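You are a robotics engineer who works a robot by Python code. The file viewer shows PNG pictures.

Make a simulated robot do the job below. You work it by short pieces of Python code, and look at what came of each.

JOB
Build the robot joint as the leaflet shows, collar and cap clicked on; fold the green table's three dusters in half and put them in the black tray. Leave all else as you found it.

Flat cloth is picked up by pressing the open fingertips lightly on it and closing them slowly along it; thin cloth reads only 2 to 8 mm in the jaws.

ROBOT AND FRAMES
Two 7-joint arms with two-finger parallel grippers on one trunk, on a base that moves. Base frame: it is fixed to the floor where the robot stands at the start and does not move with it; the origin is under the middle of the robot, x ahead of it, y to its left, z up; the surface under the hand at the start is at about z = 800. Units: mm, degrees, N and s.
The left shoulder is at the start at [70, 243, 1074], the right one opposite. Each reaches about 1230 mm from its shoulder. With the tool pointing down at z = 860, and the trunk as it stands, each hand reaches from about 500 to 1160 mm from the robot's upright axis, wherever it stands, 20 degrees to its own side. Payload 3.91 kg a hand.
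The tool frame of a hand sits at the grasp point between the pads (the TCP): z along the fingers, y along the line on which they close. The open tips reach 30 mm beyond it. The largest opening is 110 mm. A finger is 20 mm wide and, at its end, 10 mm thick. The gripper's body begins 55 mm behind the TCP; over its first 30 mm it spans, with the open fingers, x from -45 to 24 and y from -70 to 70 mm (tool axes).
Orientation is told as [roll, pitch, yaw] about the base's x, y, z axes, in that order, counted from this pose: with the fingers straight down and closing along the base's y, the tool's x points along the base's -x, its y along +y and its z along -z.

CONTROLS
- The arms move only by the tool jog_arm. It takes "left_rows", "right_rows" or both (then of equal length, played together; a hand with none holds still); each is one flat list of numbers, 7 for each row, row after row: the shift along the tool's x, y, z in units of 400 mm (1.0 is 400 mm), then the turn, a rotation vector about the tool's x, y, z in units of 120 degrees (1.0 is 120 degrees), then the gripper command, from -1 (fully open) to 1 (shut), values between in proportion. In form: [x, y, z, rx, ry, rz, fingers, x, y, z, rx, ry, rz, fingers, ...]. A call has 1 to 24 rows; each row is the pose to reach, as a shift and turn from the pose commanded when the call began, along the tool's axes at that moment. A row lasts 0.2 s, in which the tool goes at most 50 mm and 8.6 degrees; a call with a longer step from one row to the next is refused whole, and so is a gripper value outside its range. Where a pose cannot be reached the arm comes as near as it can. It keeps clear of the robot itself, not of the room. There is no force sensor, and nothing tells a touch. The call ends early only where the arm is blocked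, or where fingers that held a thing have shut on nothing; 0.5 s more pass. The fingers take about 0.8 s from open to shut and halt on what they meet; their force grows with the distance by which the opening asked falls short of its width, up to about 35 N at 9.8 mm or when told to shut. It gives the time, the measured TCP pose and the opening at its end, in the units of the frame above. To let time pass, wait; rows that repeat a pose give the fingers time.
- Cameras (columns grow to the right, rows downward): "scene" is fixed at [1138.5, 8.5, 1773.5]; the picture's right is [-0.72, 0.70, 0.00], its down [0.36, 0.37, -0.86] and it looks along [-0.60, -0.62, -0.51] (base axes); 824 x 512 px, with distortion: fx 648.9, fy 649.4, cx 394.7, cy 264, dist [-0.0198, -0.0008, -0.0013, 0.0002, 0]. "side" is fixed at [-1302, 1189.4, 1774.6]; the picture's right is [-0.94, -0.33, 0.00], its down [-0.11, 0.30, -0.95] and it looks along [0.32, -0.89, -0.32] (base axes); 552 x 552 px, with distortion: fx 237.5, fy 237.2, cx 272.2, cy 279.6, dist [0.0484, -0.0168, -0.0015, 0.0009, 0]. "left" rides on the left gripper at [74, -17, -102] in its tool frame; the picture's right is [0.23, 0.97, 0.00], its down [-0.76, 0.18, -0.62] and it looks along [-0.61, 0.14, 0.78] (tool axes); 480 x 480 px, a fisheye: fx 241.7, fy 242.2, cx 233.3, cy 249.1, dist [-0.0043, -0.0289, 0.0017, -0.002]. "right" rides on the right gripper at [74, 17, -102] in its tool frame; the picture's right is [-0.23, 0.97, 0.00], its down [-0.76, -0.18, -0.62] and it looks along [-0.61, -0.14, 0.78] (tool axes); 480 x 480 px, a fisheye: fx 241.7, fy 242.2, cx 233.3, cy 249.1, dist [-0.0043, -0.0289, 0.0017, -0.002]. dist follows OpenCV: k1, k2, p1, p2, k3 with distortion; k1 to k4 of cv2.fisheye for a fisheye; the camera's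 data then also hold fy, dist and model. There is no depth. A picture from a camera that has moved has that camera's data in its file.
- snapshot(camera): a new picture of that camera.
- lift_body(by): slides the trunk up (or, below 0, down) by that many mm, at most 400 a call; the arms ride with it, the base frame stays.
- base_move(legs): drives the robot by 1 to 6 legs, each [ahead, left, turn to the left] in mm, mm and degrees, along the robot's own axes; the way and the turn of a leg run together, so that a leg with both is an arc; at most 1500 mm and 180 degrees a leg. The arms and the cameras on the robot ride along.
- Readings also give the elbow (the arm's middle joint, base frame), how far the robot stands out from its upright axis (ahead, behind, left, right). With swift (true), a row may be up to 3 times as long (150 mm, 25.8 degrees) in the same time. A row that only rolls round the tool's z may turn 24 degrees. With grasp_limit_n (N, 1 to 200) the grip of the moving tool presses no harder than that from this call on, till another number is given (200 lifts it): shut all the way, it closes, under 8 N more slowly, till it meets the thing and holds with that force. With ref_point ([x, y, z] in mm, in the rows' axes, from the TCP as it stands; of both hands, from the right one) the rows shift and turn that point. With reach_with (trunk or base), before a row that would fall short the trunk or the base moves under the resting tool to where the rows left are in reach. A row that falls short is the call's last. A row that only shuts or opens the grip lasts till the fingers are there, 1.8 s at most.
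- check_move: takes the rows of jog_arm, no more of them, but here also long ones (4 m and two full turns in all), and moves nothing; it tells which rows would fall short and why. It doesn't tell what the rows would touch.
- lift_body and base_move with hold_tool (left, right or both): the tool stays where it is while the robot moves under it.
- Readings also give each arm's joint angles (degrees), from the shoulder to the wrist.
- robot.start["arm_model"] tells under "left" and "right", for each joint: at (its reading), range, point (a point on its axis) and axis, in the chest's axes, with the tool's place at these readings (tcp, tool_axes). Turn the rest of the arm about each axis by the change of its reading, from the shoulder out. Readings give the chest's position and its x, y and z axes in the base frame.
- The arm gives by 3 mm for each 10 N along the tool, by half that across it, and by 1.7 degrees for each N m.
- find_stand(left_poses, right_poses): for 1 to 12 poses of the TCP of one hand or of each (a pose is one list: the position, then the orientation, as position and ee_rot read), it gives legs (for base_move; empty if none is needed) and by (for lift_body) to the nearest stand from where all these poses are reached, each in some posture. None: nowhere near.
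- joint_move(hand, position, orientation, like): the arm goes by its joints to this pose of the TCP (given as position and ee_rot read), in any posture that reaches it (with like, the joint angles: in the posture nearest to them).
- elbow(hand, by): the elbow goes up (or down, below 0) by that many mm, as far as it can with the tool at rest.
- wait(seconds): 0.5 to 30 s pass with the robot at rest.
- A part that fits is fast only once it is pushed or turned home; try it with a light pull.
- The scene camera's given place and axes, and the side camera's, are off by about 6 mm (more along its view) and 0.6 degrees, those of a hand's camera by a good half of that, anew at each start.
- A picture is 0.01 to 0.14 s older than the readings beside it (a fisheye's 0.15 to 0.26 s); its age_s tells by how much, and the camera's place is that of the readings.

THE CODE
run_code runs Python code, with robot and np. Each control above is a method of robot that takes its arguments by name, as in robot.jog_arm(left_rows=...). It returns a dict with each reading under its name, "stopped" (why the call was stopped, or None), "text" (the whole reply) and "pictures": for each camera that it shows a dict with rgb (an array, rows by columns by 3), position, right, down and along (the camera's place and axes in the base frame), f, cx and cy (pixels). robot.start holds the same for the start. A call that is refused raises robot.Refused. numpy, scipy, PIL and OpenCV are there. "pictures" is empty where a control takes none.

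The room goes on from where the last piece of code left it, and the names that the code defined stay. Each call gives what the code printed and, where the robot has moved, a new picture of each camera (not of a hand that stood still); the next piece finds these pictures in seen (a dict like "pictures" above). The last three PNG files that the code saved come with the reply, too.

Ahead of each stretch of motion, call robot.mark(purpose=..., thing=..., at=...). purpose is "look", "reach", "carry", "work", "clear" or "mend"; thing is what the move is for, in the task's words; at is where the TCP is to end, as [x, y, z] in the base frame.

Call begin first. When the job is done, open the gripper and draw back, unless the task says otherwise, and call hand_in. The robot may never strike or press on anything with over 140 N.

Request:
begin()

```text
The code runs in /workdir/runs/start0.
t: 0.0
left_position: [784.0, -75.4, 1024.9]
left_ee_rot: [0.2, 0.0, 0.2]
left_gripper_width: 110.2
left_joint angles: [92.8, 18.7, -77.8, 90.5, -87.6, 102.8, -107.5]
left_elbow: [593.0, 381.0, 1108.0]
right_position: [480.2, -563.3, 1033.5]
right_ee_rot: [0.1, 0.1, 0.0]
right_gripper_width: 110.2
right_joint angles: [26.9, 113.8, -21.2, 126.7, 111.2, -83.2, 25.7]
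right_elbow: [8.0, -743.0, 1274.0]
trunk travel left (down, up): [-519.0, 421.0]
robot x, y, heading: [1.1, 2.9, 0.0]
stands out: [840.0, 270.0, 460.0, 840.0]
chest position: [8.1, -4.2, 1073.7]
chest axes: [[1.0, 0.0, -0.0076], [0.0, 1.0, 0.004], [0.0076, -0.004, 1.0]]
at 0 s; pictures: scene, right, left, side
```

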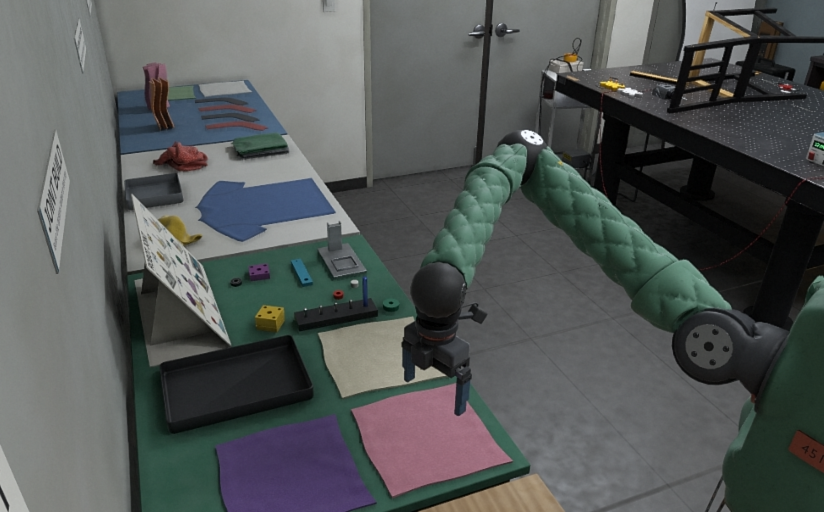

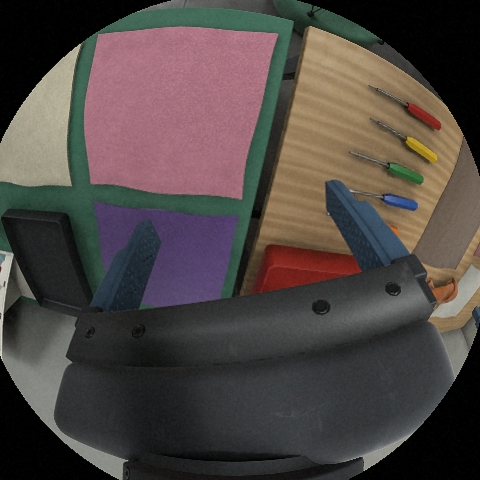

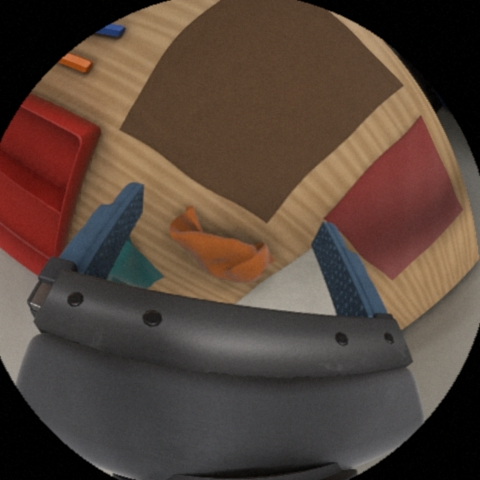

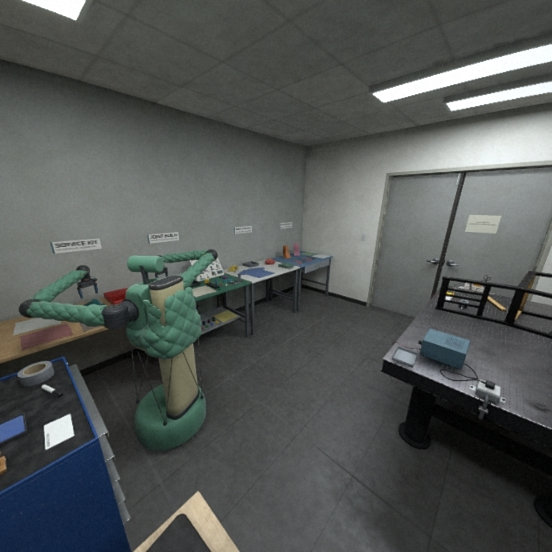

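```python
import numpy as np, cv2, time
from PIL import Image
print(robot.start.keys())
for k,v in robot.start.items():
    if k not in('pictures','text'): print(k, v)
for c,p in robot.start['pictures'].items():
    print(c,{k:v for k,v in p.items() if k!='rgb'})
def save(img,name):
    Image.fromarray(img).save(name)
def crop(p,x0,y0,x1,y1,s=4,name='crop.png'):
    im=p['rgb'] if isinstance(p,dict) else p
    c=cv2.resize(im[y0:y1,x0:x1],None,fx=s,fy=s,interpolation=cv2.INTER_CUBIC)
    save(c,name)
P0=robot.start['pictures']
crop(P0['scene'],110,180,430,380,4,'a.png')
crop(P0['scene'],120,300,560,512,3,'b.png')
import os;print(os.listdir('.'))
```

```text
dict_keys(['stopped', 'text', 't', 'left_position', 'left_ee_rot', 'left_gripper_width', 'left_joint angles', 'left_elbow', 'right_position', 'right_ee_rot', 'right_gripper_width', 'right_joint angles', 'right_elbow', 'trunk travel left (down, up)', 'robot x, y, heading', 'stands out', 'chest position', 'chest axes', 'pictures', 'arm_model'])
stopped None
t 0.0
left_position [784.0, -75.4, 1024.9]
left_ee_rot [0.2, 0.0, 0.2]
left_gripper_width 110.2
left_joint angles [92.8, 18.7, -77.8, 90.5, -87.6, 102.8, -107.5]
left_elbow [593.0, 381.0, 1108.0]
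right_position [480.2, -563.3, 1033.5]
right_ee_rot [0.1, 0.1, 0.0]
right_gripper_width 110.2
right_joint angles [26.9, 113.8, -21.2, 126.7, 111.2, -83.2, 25.7]
right_elbow [8.0, -743.0, 1274.0]
trunk travel left (down, up) [-519.0, 421.0]
robot x, y, heading [1.1, 2.9, 0.0]
stands out [840.0, 270.0, 460.0, 840.0]
chest position [8.1, -4.2, 1073.7]
chest axes [[1.0, 0.0, -0.0076], [0.0, 1.0, 0.004], [0.0076, -0.004, 1.0]]
arm_model {'left': {'at': [92.77, 18.66, -77.83, 90.52, -87.59, 102.81, -107.47], 'range': [[-66.0, 170.0], [-23.0, 147.0], [-147.0, 147.0], [2.0, 144.0], [-164.0, 164.0], [-115.0, 115.0], [-172.0, 172.0]], 'point': [[61.9, 160.1, 0.6], [61.9, 246.7, 0.2], [215.4, 298.7, 8.6], [584.6, 385.5, 36.8], [666.5, 248.8, 75.7], [765.5, -66.2, 154.1], [766.4, -66.5, 99.1]], 'axis': [[0.0, -1.0, 0.004], [-0.0559, 0.0039, 0.9984], [-0.946, -0.3201, -0.0517], [0.1219, -0.2035, -0.9715], [-0.2919, 0.9281, -0.2311], [0.953, 0.3029, 0.0128], [-0.0151, 0.0053, 0.9999]], 'slides': [False, False, False, False, False, False, False], 'tcp': [768.4, -67.2, -35.8], 'tool_axes': [[-0.9999, -0.0028, -0.0151], [-0.0027, 1.0, -0.0053], [0.0151, -0.0053, -0.9999]]}, 'right': {'at': [26.86, 113.8, -21.24, 126.71, 111.19, -83.19, 25.65], 'range': [[-66.0, 170.0], [-23.0, 147.0], [-147.0, 147.0], [2.0, 144.0], [-164.0, 164.0], [-115.0, 115.0], [-172.0, 172.0]], 'point': [[61.9, -151.6, 1.8], [61.9, -238.3, 2.1], [31.8, -386.5, 60.9], [-1.8, -737.7, 203.0], [157.6, -699.6, 199.2], [462.0, -553.8, 162.0], [462.7, -554.2, 107.0]], 'axis': [[0.0, -1.0, 0.004], [-0.8887, -0.0018, -0.4586], [-0.1851, -0.9135, 0.3622], [-0.0691, 0.3797, 0.9225], [0.8965, 0.4293, -0.1096], [0.433, -0.9013, 0.0117], [0.0132, -0.0066, -0.9999]], 'slides': [False, False, False, False, False, False, False], 'tcp':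 [464.5, -555.1, -28.0], 'tool_axes': [[-0.9999, -0.0002, -0.0132], [-0.0001, 1.0, -0.0066], [0.0132, -0.0066, -0.9999]]}}
scene {'position': array([1138.5,    8.5, 1773.5]), 'right': array([-0.7172,  0.6969,  0.    ]), 'down': array([ 0.3554,  0.3657, -0.8602]), 'along': array([-0.5995, -0.6169, -0.5099]), 'f': 648.9, 'cx': 394.7, 'cy': 264.0, 'fy': 649.4, 'dist': array([-0.0198, -0.0008, -0.0013,  0.0002,  0.    ]), 'model': 'radial', 'age_s': 0.05}
right {'position': array([ 407.6, -545.5, 1135. ]), 'right': array([ 2.257e-01,  9.742e-01, -7.000e-04]), 'down': array([ 0.7622, -0.1762,  0.6229]), 'along': array([ 0.6067, -0.1412, -0.7823]), 'f': 241.7, 'cx': 233.3, 'cy': 249.1, 'fy': 242.2, 'dist': array([-0.0043, -0.0289,  0.0017, -0.002 ]), 'model': 'fisheye', 'age_s': 0.199}
left {'position': array([ 710.2,  -93. , 1126.4]), 'right': array([-2.311e-01,  9.729e-01,  6.000e-04]), 'down': array([0.7601, 0.1801, 0.6243]), 'along': array([ 0.6072,  0.1446, -0.7812]), 'f': 241.7, 'cx': 233.3, 'cy': 249.1, 'fy': 242.2, 'dist': array([-0.0043, -0.0289,  0.0017, -0.002 ]), 'model': 'fisheye', 'age_s': 0.258}
side {'position': array([-1302. ,  1189.4,  1774.6]), 'right': array([-0.943 , -0.3329,  0.    ]), 'down': array([-0.1067,  0.3024, -0.9472]), 'along': array([ 0.3153, -0.8932, -0.3207]), 'f': 237.5, 'cx': 272.2, 'cy': 279.6, 'fy': 237.2, 'dist': array([ 0.0484, -0.0168, -0.0015,  0.0009,  0.    ]), 'model': 'radial', 'age_s': 0.096}
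['now.json', '.link', '.new', 'a.png', '.mark', '.shown', 'printed.txt', 'pics', 'b.png']
at 0 s; pictures: a.png, b.png
```

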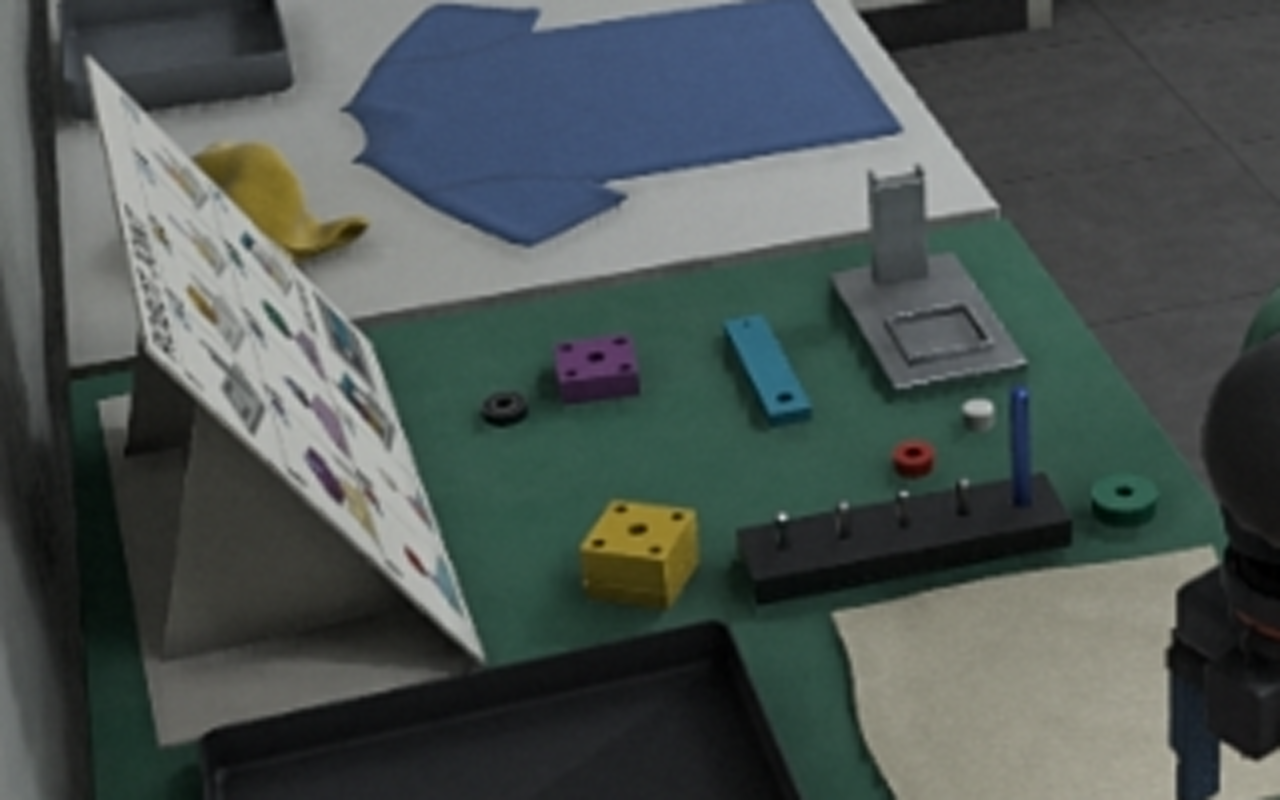

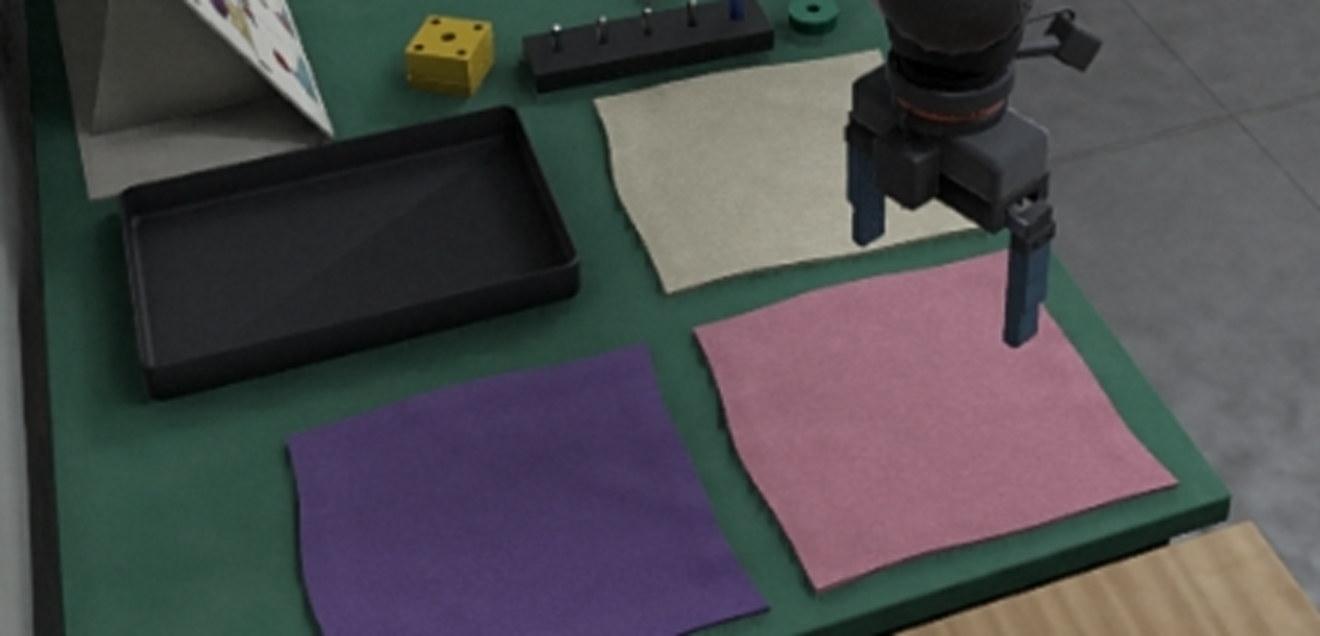

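```python
def K_of(p): return np.array([[p['f'],0,p['cx']],[0,p.get('fy',p['f']),p['cy']],[0,0,1.]])
def Rc(p):
    R=np.stack([p['right'],p['down'],p['along']],1).astype(float)
    u,s,vt=np.linalg.svd(R); return u@vt
def proj(p,X):
    X=np.asarray(X,float); sh=X.shape[:-1]
    Xc=(X.reshape(-1,3)-p['position'])@Rc(p)
    d=np.asarray(p['dist'],float)
    if p['model']=='fisheye':
        r=np.hypot(Xc[:,0],Xc[:,1]); th=np.arctan2(r,Xc[:,2])
        td=th*(1+d[0]*th**2+d[1]*th**4+d[2]*th**6+d[3]*th**8)
        s=td/np.maximum(r,1e-9)
        uv=np.stack([p['f']*Xc[:,0]*s+p['cx'],p['fy']*Xc[:,1]*s+p['cy']],1)
        uv[th>1.35]=-1e4
    else:
        z=np.maximum(Xc[:,2],1e-3);x=Xc[:,0]/z;y=Xc[:,1]/z;r2=x*x+y*y
        k=1+d[0]*r2+d[1]*r2**2+d[4]*r2**3
        xd=x*k+2*d[2]*x*y+d[3]*(r2+2*x*x); yd=y*k+d[2]*(r2+2*y*y)+2*d[3]*x*y
        uv=np.stack([p['f']*xd+p['cx'],p['fy']*yd+p['cy']],1)
        uv[(Xc[:,2]<=0)|(r2>4)]=-1e4
    return uv.reshape(sh+(2,))
def ray(p,uv):
    uv=np.asarray(uv,float).reshape(-1,2); d=np.asarray(p['dist'],float)
    if p['model']=='fisheye':
        x=(uv[:,0]-p['cx'])/p['f'];y=(uv[:,1]-p['cy'])/p['fy'];td=np.hypot(x,y);th=td.copy()
        for _ in range(20):
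            f=th*(1+d[0]*th**2+d[1]*th**4+d[2]*th**6+d[3]*th**8)-td
            df=1+3*d[0]*th**2+5*d[1]*th**4+7*d[2]*th**6+9*d[3]*th**8
            th-=f/df
        s=np.sin(th)/np.maximum(td,1e-9)
        v=np.stack([x*s,y*s,np.cos(th)],1)
    else:
        n=cv2.undistortPoints(uv.reshape(-1,1,2),K_of(p),d).reshape(-1,2)
        v=np.c_[n,np.ones(len(n))]; v/=np.linalg.norm(v,axis=1)[:,None]
    return v@Rc(p).T
def onz(p,uv,z):
    r=ray(p,uv); t=(z-p['position'][2])/r[:,2]
    out=p['position']+r*t[:,None]
    return out[0] if np.ndim(uv)==1 else out
def tri(obs):
    A=np.zeros((3,3));b=np.zeros(3);rs=[]
    for p,uv in obs:
        r=ray(p,uv)[0];M=np.eye(3)-np.outer(r,r);A+=M;b+=M@p['position'];rs.append((M,p['position']))
    X=np.linalg.solve(A,b)
    return X,[round(float(np.linalg.norm(M@(X-o))),2) for M,o in rs]
def topview(p,x0,x1,y0,y1,z,s=1.0,name=None,grid=100):
    # image up = +x, image left = +y
    xs=np.arange(x1,x0,-1/s);ys=np.arange(y1,y0,-1/s)
    Y,X=np.meshgrid(ys,xs)
    uv=proj(p,np.stack([X,Y,np.full_like(X,z)],-1)).astype(np.float32)
    im=cv2.remap(p['rgb'],uv[...,0],uv[...,1],cv2.INTER_CUBIC)
    if grid:
        ov=im.copy()
        for x in np.arange(np.ceil(x0/grid)*grid,x1,grid):
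            r=int(round((x1-x)*s));cv2.line(ov,(0,r),(im.shape[1],r),(255,255,0),1)
        for y in np.arange(np.ceil(y0/grid)*grid,y1,grid):
            c=int(round((y1-y)*s));cv2.line(ov,(c,0),(c,im.shape[0]),(255,255,0),1)
        im=cv2.addWeighted(im,0.75,ov,0.25,0)
        for x in np.arange(np.ceil(x0/grid)*grid,x1,grid):
            r=int(round((x1-x)*s));cv2.putText(im,'x%d'%x,(2,r-2),0,0.4,(255,255,0),1)
        for y in np.arange(np.ceil(y0/grid)*grid,y1,grid):
            c=int(round((y1-y)*s));cv2.putText(im,'y%d'%y,(c+2,12),0,0.4,(255,255,0),1)
    if name: save(im,name)
    return im
topview(P0['scene'],-200,1200,-1800,-200,800,0.8,'a.png')
topview(P0['right'],100,1200,-1200,0,800,0.9,'b.png')
```

```text
at 0 s; pictures: a.png, b.png
```

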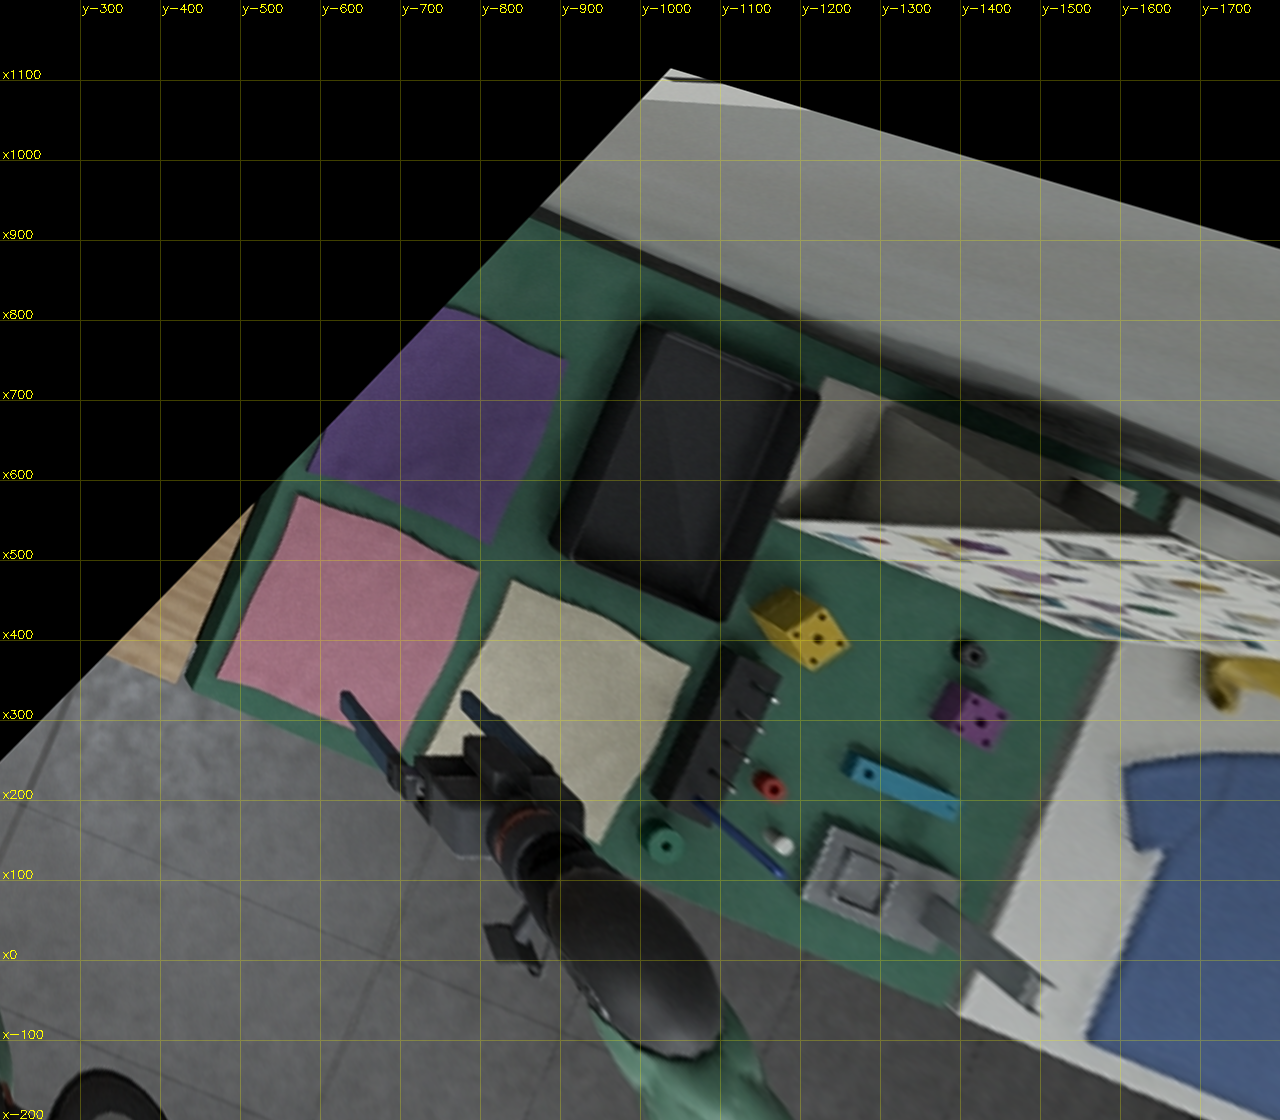

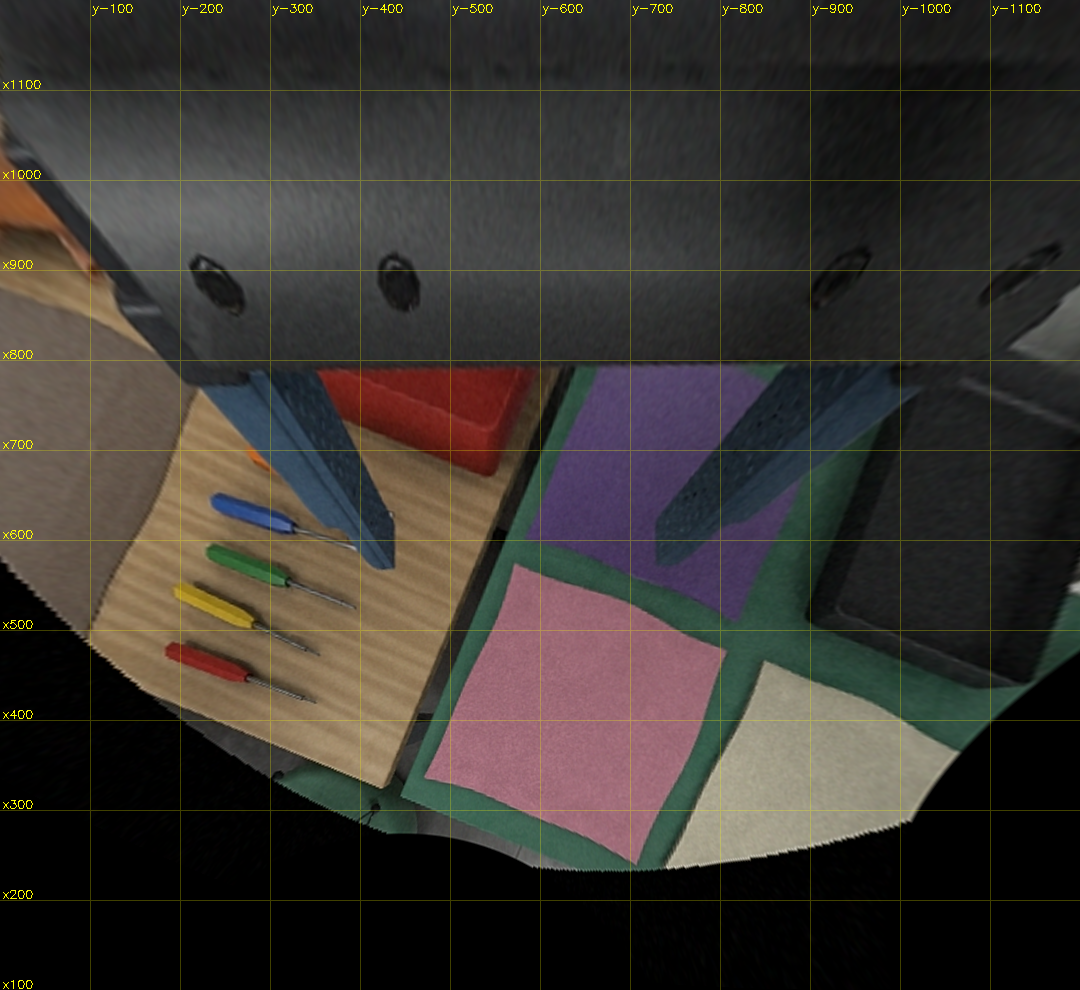

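```python
S=P0['scene'];Rr=P0['right']
for a,b in [((351.5,409.7),(242.5,198.5)),((392.7,497),(242.5,198.5))]: pass
crop(Rr,60,10,310,240,4,'a.png')
# pink corners
for n,a,b in [('far-left',(392.7,496.8),(242.5,198.5)),('far-right',(351.3,409.5),(91,183)),('near-left',(512.5,461),(278.5,33.5)),('beige',(342.3,397.5),(71,186))]:
    print(n,tri([(S,a),(Rr,b)]))
bl=onz(S,(231,345.5),803);br=onz(S,(203.5,265),803)
print(bl,br,np.linalg.norm(bl-br))
e=(br-bl)/np.linalg.norm(br-bl)
def onplane(p,uv,P,n):
    r=ray(p,uv)[0];t=((P-p['position'])@n)/(r@n);return p['position']+t*r
tl=onplane(S,(146,267),bl,e);tr=onplane(S,(131.8,193.8),br,e);print(tl,tr)
src=np.float32([[146,267],[131.8,193.8],[203.5,265],[231,345.5]])
dst=np.float32([[0,0],[1000,0],[1000,700],[0,700]])
save(cv2.warpPerspective(S['rgb'],cv2.getPerspectiveTransform(src,dst),(1000,700),flags=cv2.INTER_CUBIC),'b.png')
crop(P0['side'],100,220,340,460,4,'c.png')
```

```text
far-left (array([ 577.46425979, -571.76016154,  794.72962985]), [1.87, 1.87])
far-right (array([ 478.53273044, -807.81007616,  791.43154274]), [3.1, 3.1])
near-left (array([ 339.55643862, -471.56534614,  789.14587973]), [6.05, 6.05])
beige (array([ 467.74913471, -851.07144313,  792.49534039]), [4.39, 4.39])
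[  552.20118087 -1164.32058703   803.        ] [  403.67011903 -1551.67551089   803.        ] 414.85577417681054
[  691.36563251 -1217.68313001  1059.70537671] [  543.7119739  -1605.37449372  1057.74814113]
at 0 s; pictures: a.png, b.png, c.png
```

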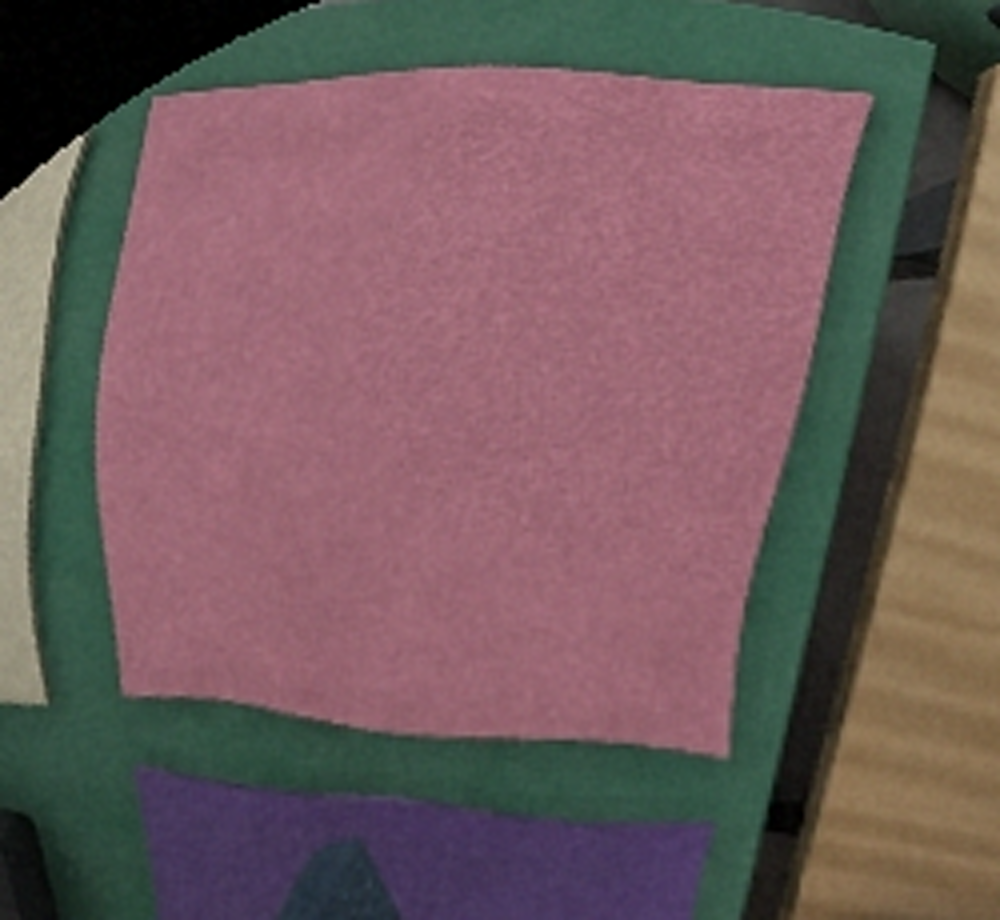

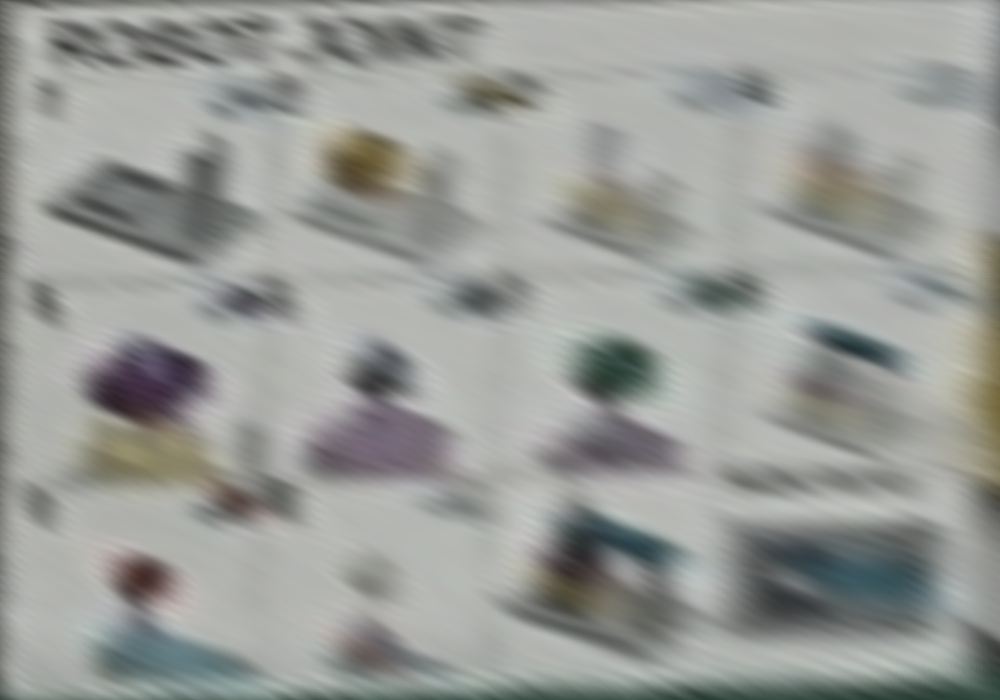

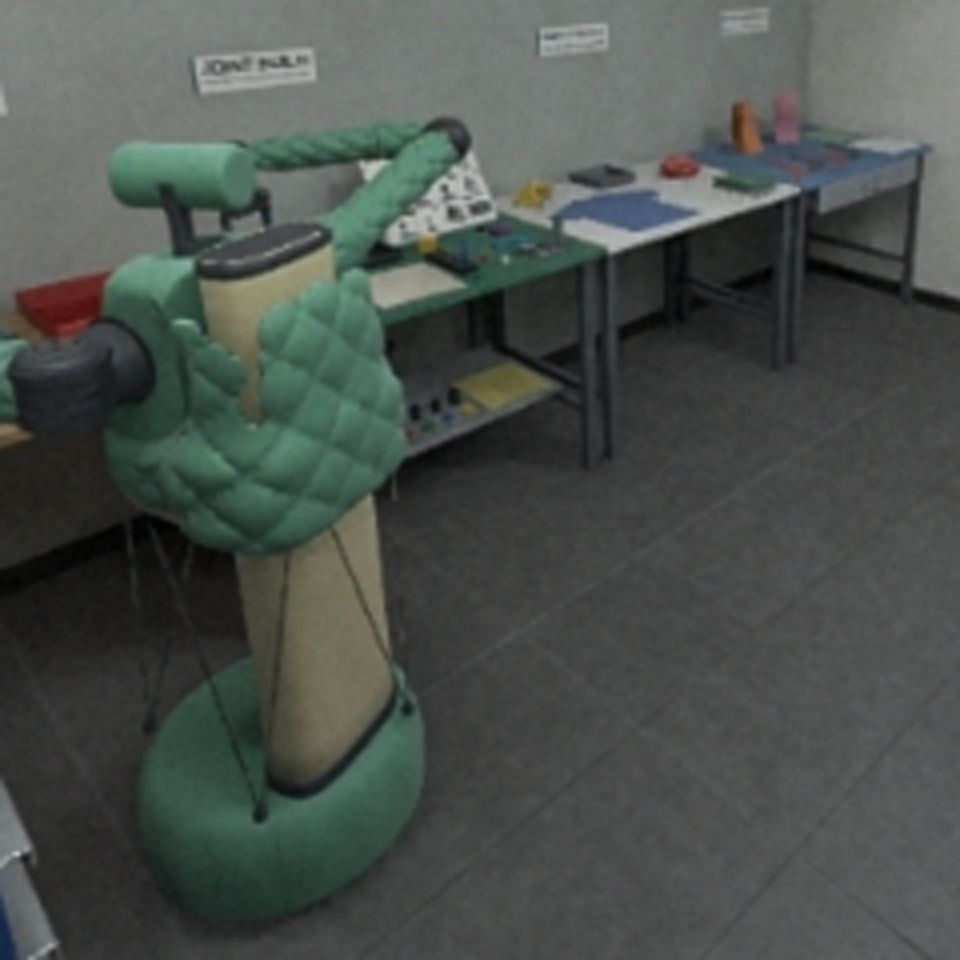

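```python
from scipy.spatial.transform import Rotation as Rot, Slerp
R0=np.diag([-1.,1,-1])
def rpy2R(e): return Rot.from_euler('xyz',e,degrees=True).as_matrix()@R0
def R2rpy(R): return Rot.from_matrix(R@R0).as_euler('xyz',degrees=True)
PHI=-21.7
RT=Rot.from_euler('z',PHI,degrees=True).as_matrix()
def B(u,v=None,z=None):
    if v is not None: u=[u,v,z]
    return np.asarray(u,float)@RT.T
def T(X): return np.asarray(X,float)@RT
def ori(yaw=0,pitch=0,roll=0):
    # table frame; pitch>0 tips the fingers forward (away from camera side)
    return RT@Rot.from_euler('z',yaw,degrees=True).as_matrix()@Rot.from_euler('y',-pitch,degrees=True).as_matrix()@Rot.from_euler('x',roll,degrees=True).as_matrix()@R0
np.set_printoptions(precision=2,suppress=True,linewidth=160)
sd=P0['side']
print('optical table leg',T(onz(sd,(414,440),0)),'corner',T(onz(sd,(383,362),850)), 'legs',T(onz(S,(610,200),0)),T(onz(S,(770,320),0)))
for n,uv,z in [('fixture',(343,263),805),('yellow',(269.5,312),835),('purple',(259,269),820),('bearing',(236,281),805),('link',(301,272),803),('collar',(338,293),806),('cap',(354.5,282),806),('wheel',(391,303),806),('shaft',(365.5,306),820),('pin4',(305.5,316.5),820),('tblcorner',(530,465),795),('tblcorner2',(360,235),795)]:
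    print(n,T(onz(S,uv,z)))
poses=[list(B(u,v,z))+list(R2rpy(ori(y,p))) for u,v,z,y,p in [(563,-1143,830,0,0),(850,-950,830,0,0),(880,-1170,830,0,0),(900,-1085,1050,0,45)]]
print(robot.find_stand(right_poses=poses))
```

```text
optical table leg [-1562.36 -1132.9      0.  ] corner [-1356.63  -712.31   850.  ] legs [-1679.08 -2550.66     0.  ] [-1522.04 -1181.09     0.  ]
fixture [  568.02 -1144.11   805.  ]
yellow [ 832.22 -935.34  835.  ]
purple [  807.43 -1179.19   820.  ]
bearing [  877.42 -1164.46   805.  ]
link [  694.87 -1145.18   803.  ]
collar [ 632.26 -995.35  806.  ]
cap [  572.11 -1031.11   806.  ]
wheel [ 517.33 -895.47  806.  ]
shaft [ 591.59 -888.78  820.  ]
pin4 [ 748.67 -902.67  820.  ]
tblcorner [ 473.55 -286.72  795.  ]
tblcorner2 [  456.62 -1306.72   795.  ]
{'stopped': None, 'text': 'legs: [[0.0, -375.0, 0.0]]\nby: 0.0', 'legs': [[0.0, -375.0, 0.0]], 'by': 0.0, 'pictures': {}}
at 0 s; pictures: scene, side
```

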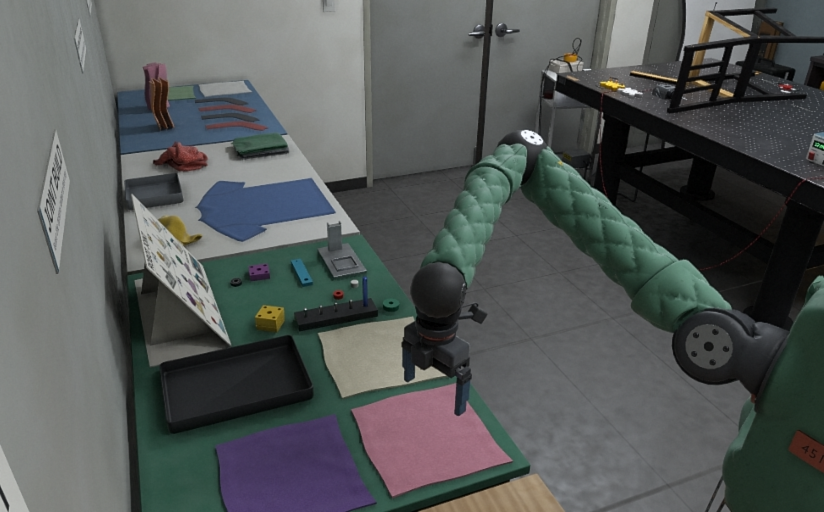

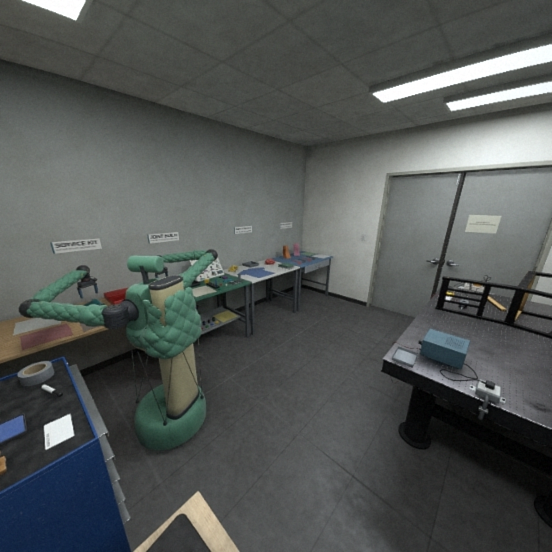

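```python
ST={}   # last readings
CMD={}  # commanded poses
GRIP={'left':-1.,'right':-1.}
def upd(r):
    for k,v in r.items():
        if k not in('pictures','text'): ST[k]=v
    return r
def meas(h): return np.array(ST[h+'_position'],float),rpy2R(ST[h+'_ee_rot'])
def resync(hs=('left','right')):
    for h in hs: CMD[h]=meas(h)
def rpyT(R):
    e=Rot.from_matrix(RT.T@R@R0).as_euler('xyz',degrees=True); return np.array([e[2],-e[1],e[0]])
def show(hs=('left','right')):
    for h in hs:
        p,R=meas(h); print(h,'T',T(p),'yaw,pitch,roll',rpyT(R),'w',ST[h+'_gripper_width'],'q',ST[h+'_joint angles'],'elbT',T(ST[h+'_elbow']).round(0))
    print('t',ST['t'],'stopped',ST['stopped'],'chest',T(ST['chest position']))
upd(robot.start)
def drive_leg(u,v,head):
    x,y,h=ST['robot x, y, heading']; tgt=B(u,v,0)[:2]
    d=Rot.from_euler('z',-h,degrees=True).as_matrix()[:2,:2]@(tgt-np.array([x,y]))
    th=np.radians(head-h)
    V=np.eye(2) if abs(th)<1e-4 else np.array([[np.sin(th),-(1-np.cos(th))],[1-np.cos(th),np.sin(th)]])/th
    a=np.linalg.solve(V,d); return [float(a[0]),float(a[1]),float(head-h)]
leg=drive_leg(-100,-780,PHI);print(leg)
robot.mark(purpose='reach',thing='robot joint parts on the green table',at=[float(a) for a in B(380,-1343,1033)])
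r=upd(robot.base_move(legs=[leg]));print(r['text']);resync();show()
print(T(list(ST['robot x, y, heading'][:2])+[0]))
```

```text
[-247.04665478902993, -754.7906838094216, -21.7]
t: 5.3
left_position: [321.2, -1048.8, 1024.1]
left_ee_rot: [0.1, 0.1, -21.5]
left_gripper_width: 110.2
left_joint angles: [92.7, 18.7, -77.8, 90.5, -87.6, 102.8, -107.5]
left_elbow: [311.0, -555.0, 1107.0]
right_position: [-141.5, -1390.3, 1033.6]
right_ee_rot: [0.1, 0.2, -21.6]
right_gripper_width: 110.2
right_joint angles: [26.8, 113.8, -21.1, 126.7, 111.2, -83.3, 25.8]
right_elbow: [-647.0, -1384.0, 1274.0]
trunk travel left (down, up): [-519.0, 421.0]
robot x, y, heading: [-381.0, -691.6, -21.7]
stands out: [840.0, 270.0, 460.0, 840.0]
chest position: [-374.4, -697.3, 1073.6]
chest axes: [[0.9295, -0.3688, -0.008], [0.3688, 0.9295, 0.0034], [0.0062, -0.0061, 1.0]]
left T [ 686.23 -855.71 1024.1 ] yaw,pitch,roll [ 0.2 -0.1  0.1] w 110.2 q [92.7, 18.7, -77.8, 90.5, -87.6, 102.8, -107.5] elbT [ 494. -401. 1107.]
right T [  382.59 -1344.09  1033.6 ] yaw,pitch,roll [ 0.1 -0.2  0.1] w 110.2 q [26.8, 113.8, -21.1, 126.7, 111.2, -83.3, 25.8] elbT [  -89. -1525.  1274.]
t 5.3 stopped None chest [ -90.04 -786.32 1073.6 ]
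[ -98.28 -783.46    0.  ]
at 5 s; pictures: scene, right, left, side
```

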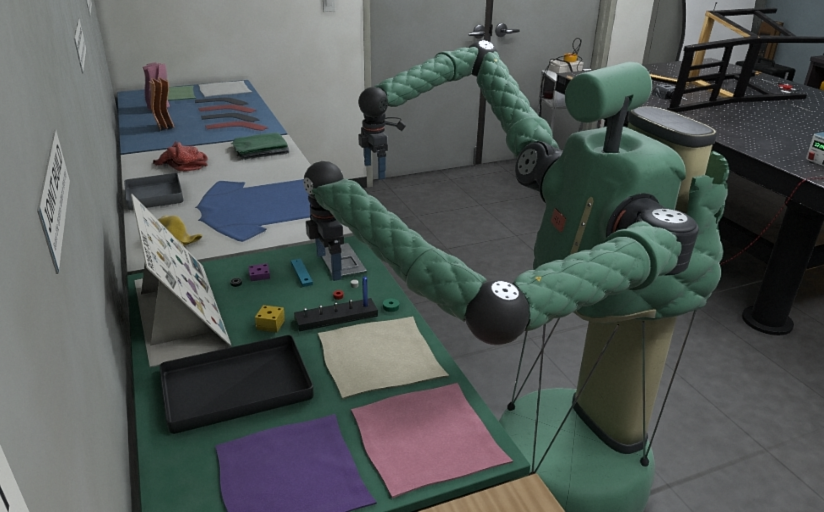

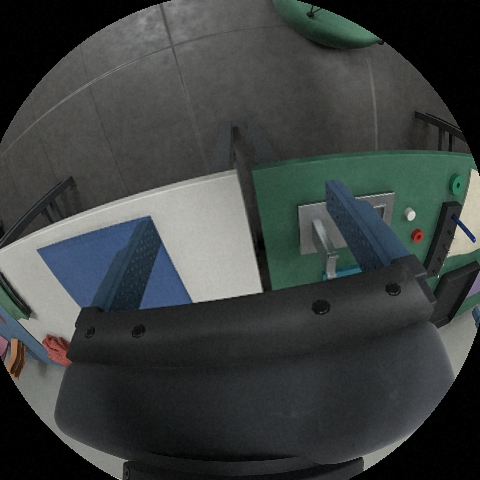

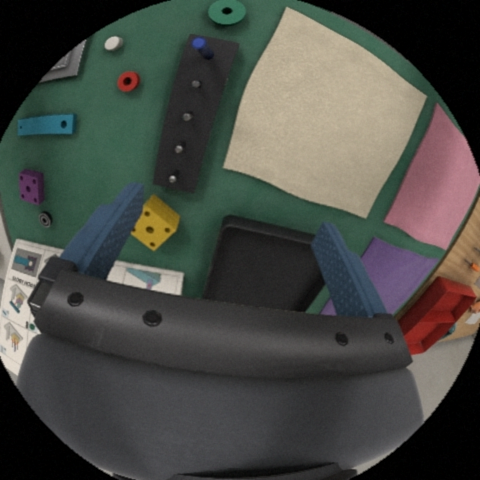

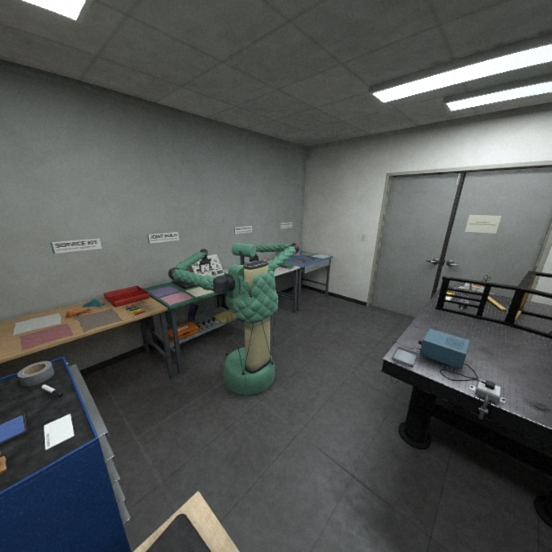

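```python
LOG=[]
def keep(name,p,h=None):
    d=dict(p);d['name']=name;d['hand']=h
    if h: d['tp'],d['tR']=meas(h)
    LOG.append(d);PIC[name]=d;return d
PIC={}
keep('L1',seen['left'],'left');keep('R1',seen['right'],'right');keep('S1',seen['scene'])
def snap(cam,name,n=1):
    ims=[]
    for i in range(n):
        r=robot.snapshot(camera=cam);p=r['pictures'][cam];ims.append(p['rgb'].astype(np.float32))
    upd(r)
    p=dict(p);p['rgb']=np.clip(np.mean(ims,0)+.5,0,255).astype(np.uint8)
    return keep(name,p,cam if cam in('left','right') else None)
def g_of(w): return float(np.clip(1-2*w/110.,-1,1))
def plan(h,wps,v=45.,w=8.,ease=True,n=None):
    # wps: list of (pos_base,R,grip or None[,v]); returns list of (p,R,g), one for each row
    p,R=CMD[h];g=GRIP[h];P=[p];Q=[R];G=[g];cost=[0]
    for wp in wps:
        vv=wp[3] if len(wp)>3 else v
        p2=P[-1] if wp[0] is None else np.array(wp[0],float);R2=Q[-1] if wp[1] is None else wp[1];g2=G[-1] if wp[2] is None else wp[2]
        c=max(np.linalg.norm(p2-P[-1])/vv,np.degrees(Rot.from_matrix(Q[-1].T@R2).magnitude())/w,1e-3)
        P.append(p2);Q.append(R2);G.append(g2);cost.append(cost[-1]+c)
    tot=cost[-1]
    if ease and tot>2:
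        N=int(np.ceil(tot+1)) if n is None else n
        st=np.ones(N);st[0]=st[-1]=.5;s=np.cumsum(st)/st.sum()*tot
    else:
        N=int(np.ceil(tot)) if n is None else n; s=np.arange(1,N+1)/N*tot
    s[-1]=tot;s=np.minimum(s,tot)
    sl=Slerp(cost,Rot.from_matrix(np.array(Q)));P=np.array(P)
    return [(np.array([np.interp(x,cost,P[:,i]) for i in range(3)]),sl(x).as_matrix(),float(np.interp(x,cost,G))) for x in s]
def rows_of(h,seq):
    p0,Ra=CMD[h];out=[]
    for p,R,g in seq:
        out+=list(Ra.T@(p-p0)/400)+list(np.degrees(Rot.from_matrix(Ra.T@R).as_rotvec())/120)+[g]
    return [float(x) for x in out]
def play(seqs,**kw):
    N=max(len(s) for s in seqs.values())
    seqs={h:s+[s[-1]]*(N-len(s)) for h,s in seqs.items()}
    for i in range(0,N,24):
        part={h:s[i:i+24] for h,s in seqs.items()}
        r=upd(robot.jog_arm(**{h+'_rows':rows_of(h,s) for h,s in part.items()},**kw))
        for h,s in part.items(): CMD[h]=(s[-1][0],s[-1][1]);GRIP[h]=s[-1][2]
        if r['stopped']:
            print('STOPPED',r['text']);resync(list(seqs));return r
    return r
def move(v=45.,w=8.,kw={},**hw):
    seqs={h:plan(h,wps,v,w) for h,wps in hw.items()}
    N=max(len(s) for s in seqs.values())
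    seqs={h:plan(h,wps,v,w,n=N) for h,wps in hw.items()}
    r=play(seqs,**kw);show(list(hw));return r
def check(v=45.,w=8.,**hw):
    seqs={h:plan(h,wps,v,w) for h,wps in hw.items()}
    N=min(24,max(len(s) for s in seqs.values()))
    seqs={h:plan(h,wps,v,w,n=N) for h,wps in hw.items()}
    print(robot.check_move(**{h+'_rows':rows_of(h,s) for h,s in seqs.items()})['text'])
def mark(purpose,thing,at): robot.mark(purpose=purpose,thing=thing,at=[float(a) for a in at])
Rw=[(B(640,-1120,980),ori(0,0),None)];Lw=[(B(640,-560,1025),ori(0,0),None)]
check(right=Rw+[(B(900,-1085,1050),ori(0,45),None)],left=Lw)
mark('look','leaflet and joint parts',Rw[0][0])
r=move(right=Rw,left=Lw);print(r['pictures'].keys())
p=snap('right','R2',3);crop(p,0,0,480,320,2.5,'a.png')
```

```text
every row is in reach
right T [  638.17 -1120.34   981.7 ] yaw,pitch,roll [ 0.1 -0.1  0.1] w 110.2 q [-39.5, 135.0, 32.9, 108.2, 118.7, -66.3, 39.8] elbT [  249. -1393.  1360.]
left T [ 638.51 -560.   1026.8 ] yaw,pitch,roll [ 0.2 -0.1  0.2] w 110.2 q [94.5, 48.7, -79.2, 107.8, -83.2, 102.4, -119.8] elbT [ 353. -157. 1111.]
t 8.7 stopped None chest [ -88.66 -782.75 1073.6 ]
dict_keys([])
at 9 s; pictures: scene, right, left, side, a.png
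```

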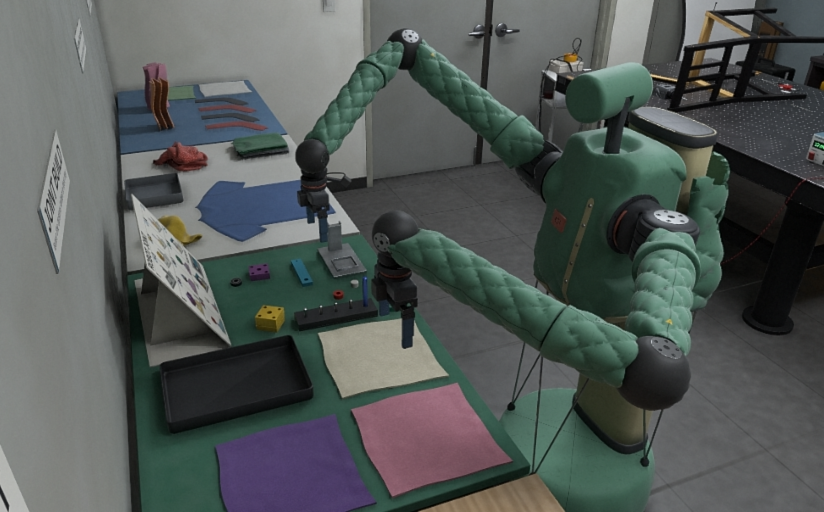

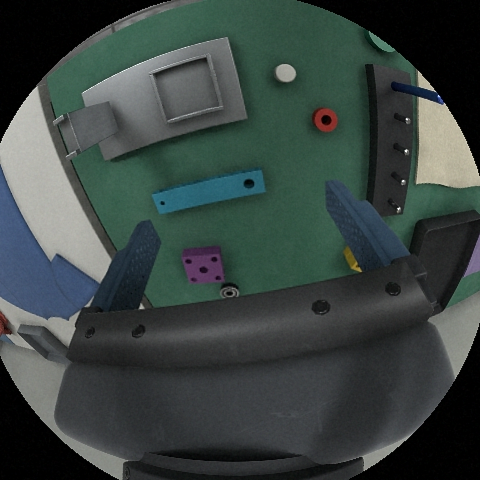

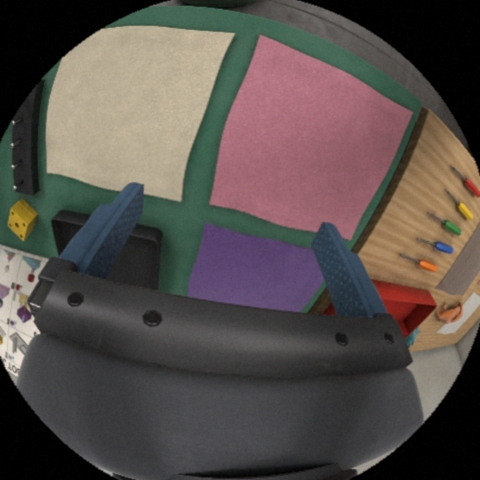

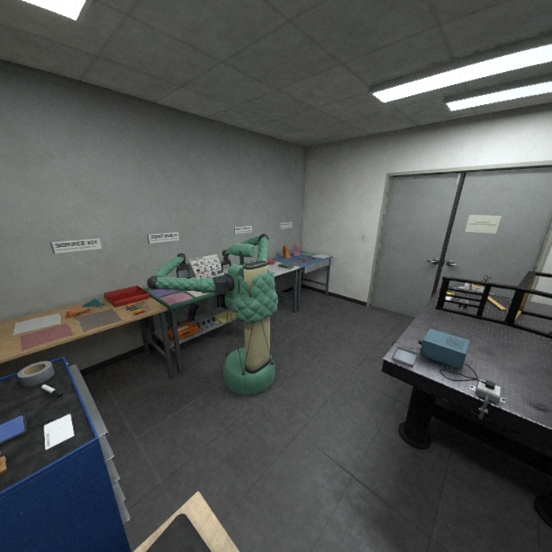

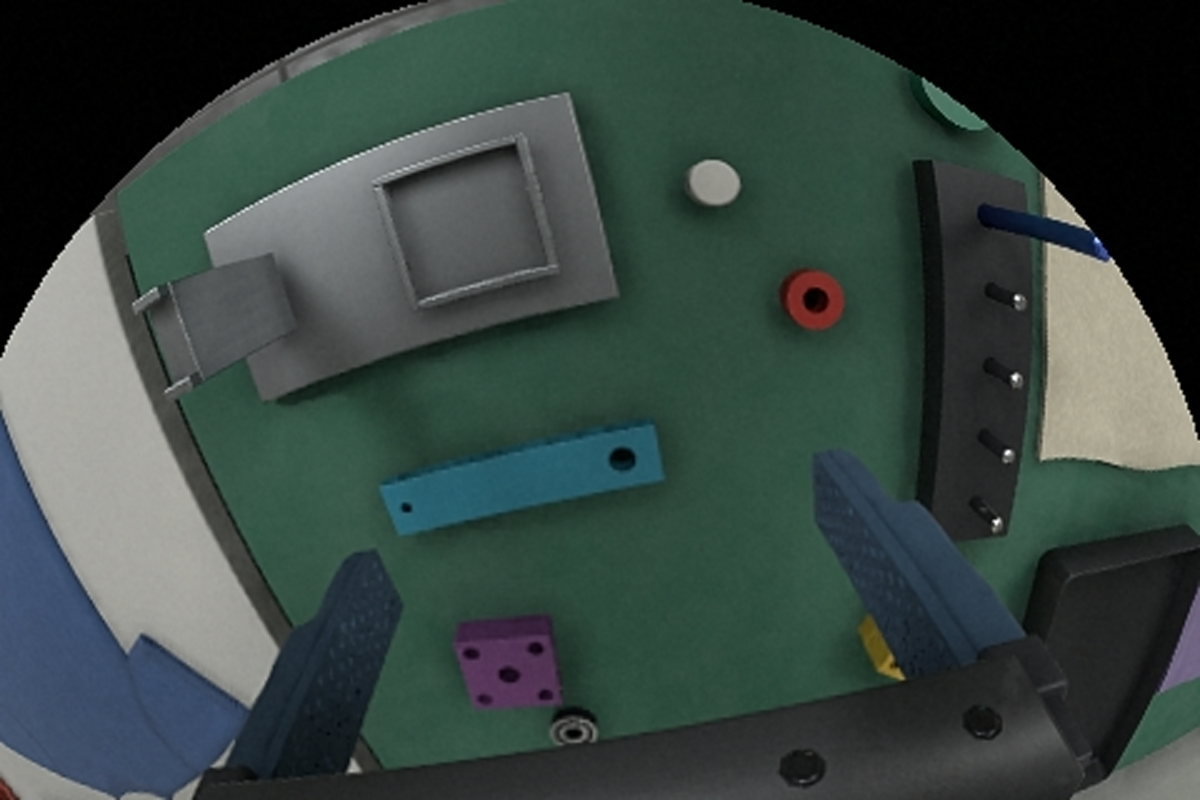

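```python
keep('L2',seen['left'],'left')
resync()
Rw=[(B(895,-1085,1030),ori(0,42),None)]
mark('look','leaflet',Rw[0][0])
r=move(right=Rw)
p=snap('right','R3',6)
def planeview(p,O,ex,ey,w,h,s,name=None):
    a,b=np.meshgrid(np.arange(0,w,1/s),np.arange(0,h,1/s))
    uv=proj(p,O+a[...,None]*ex+b[...,None]*ey).astype(np.float32)
    im=cv2.remap(p['rgb'],uv[...,0],uv[...,1],cv2.INTER_CUBIC)
    if name: save(im,name)
    return im
ex=(tr-tl)/np.linalg.norm(tr-tl);ey=(bl-tl)/np.linalg.norm(bl-tl)
planeview(p,tl-20*ex-20*ey,ex,ey,460,340,3.2,'a.png')
```

```text
right T [  894.69 -1085.3   1030.5 ] yaw,pitch,roll [ 0.3 42.1 -0.4] w 110.2 q [-52.0, 143.4, 42.0, 89.2, 84.8, -39.4, 56.7] elbT [  343. -1327.  1329.]
t 10.7 stopped None chest [ -87.77 -782.29 1073.6 ]
at 11 s; pictures: scene, right, side, a.png
```

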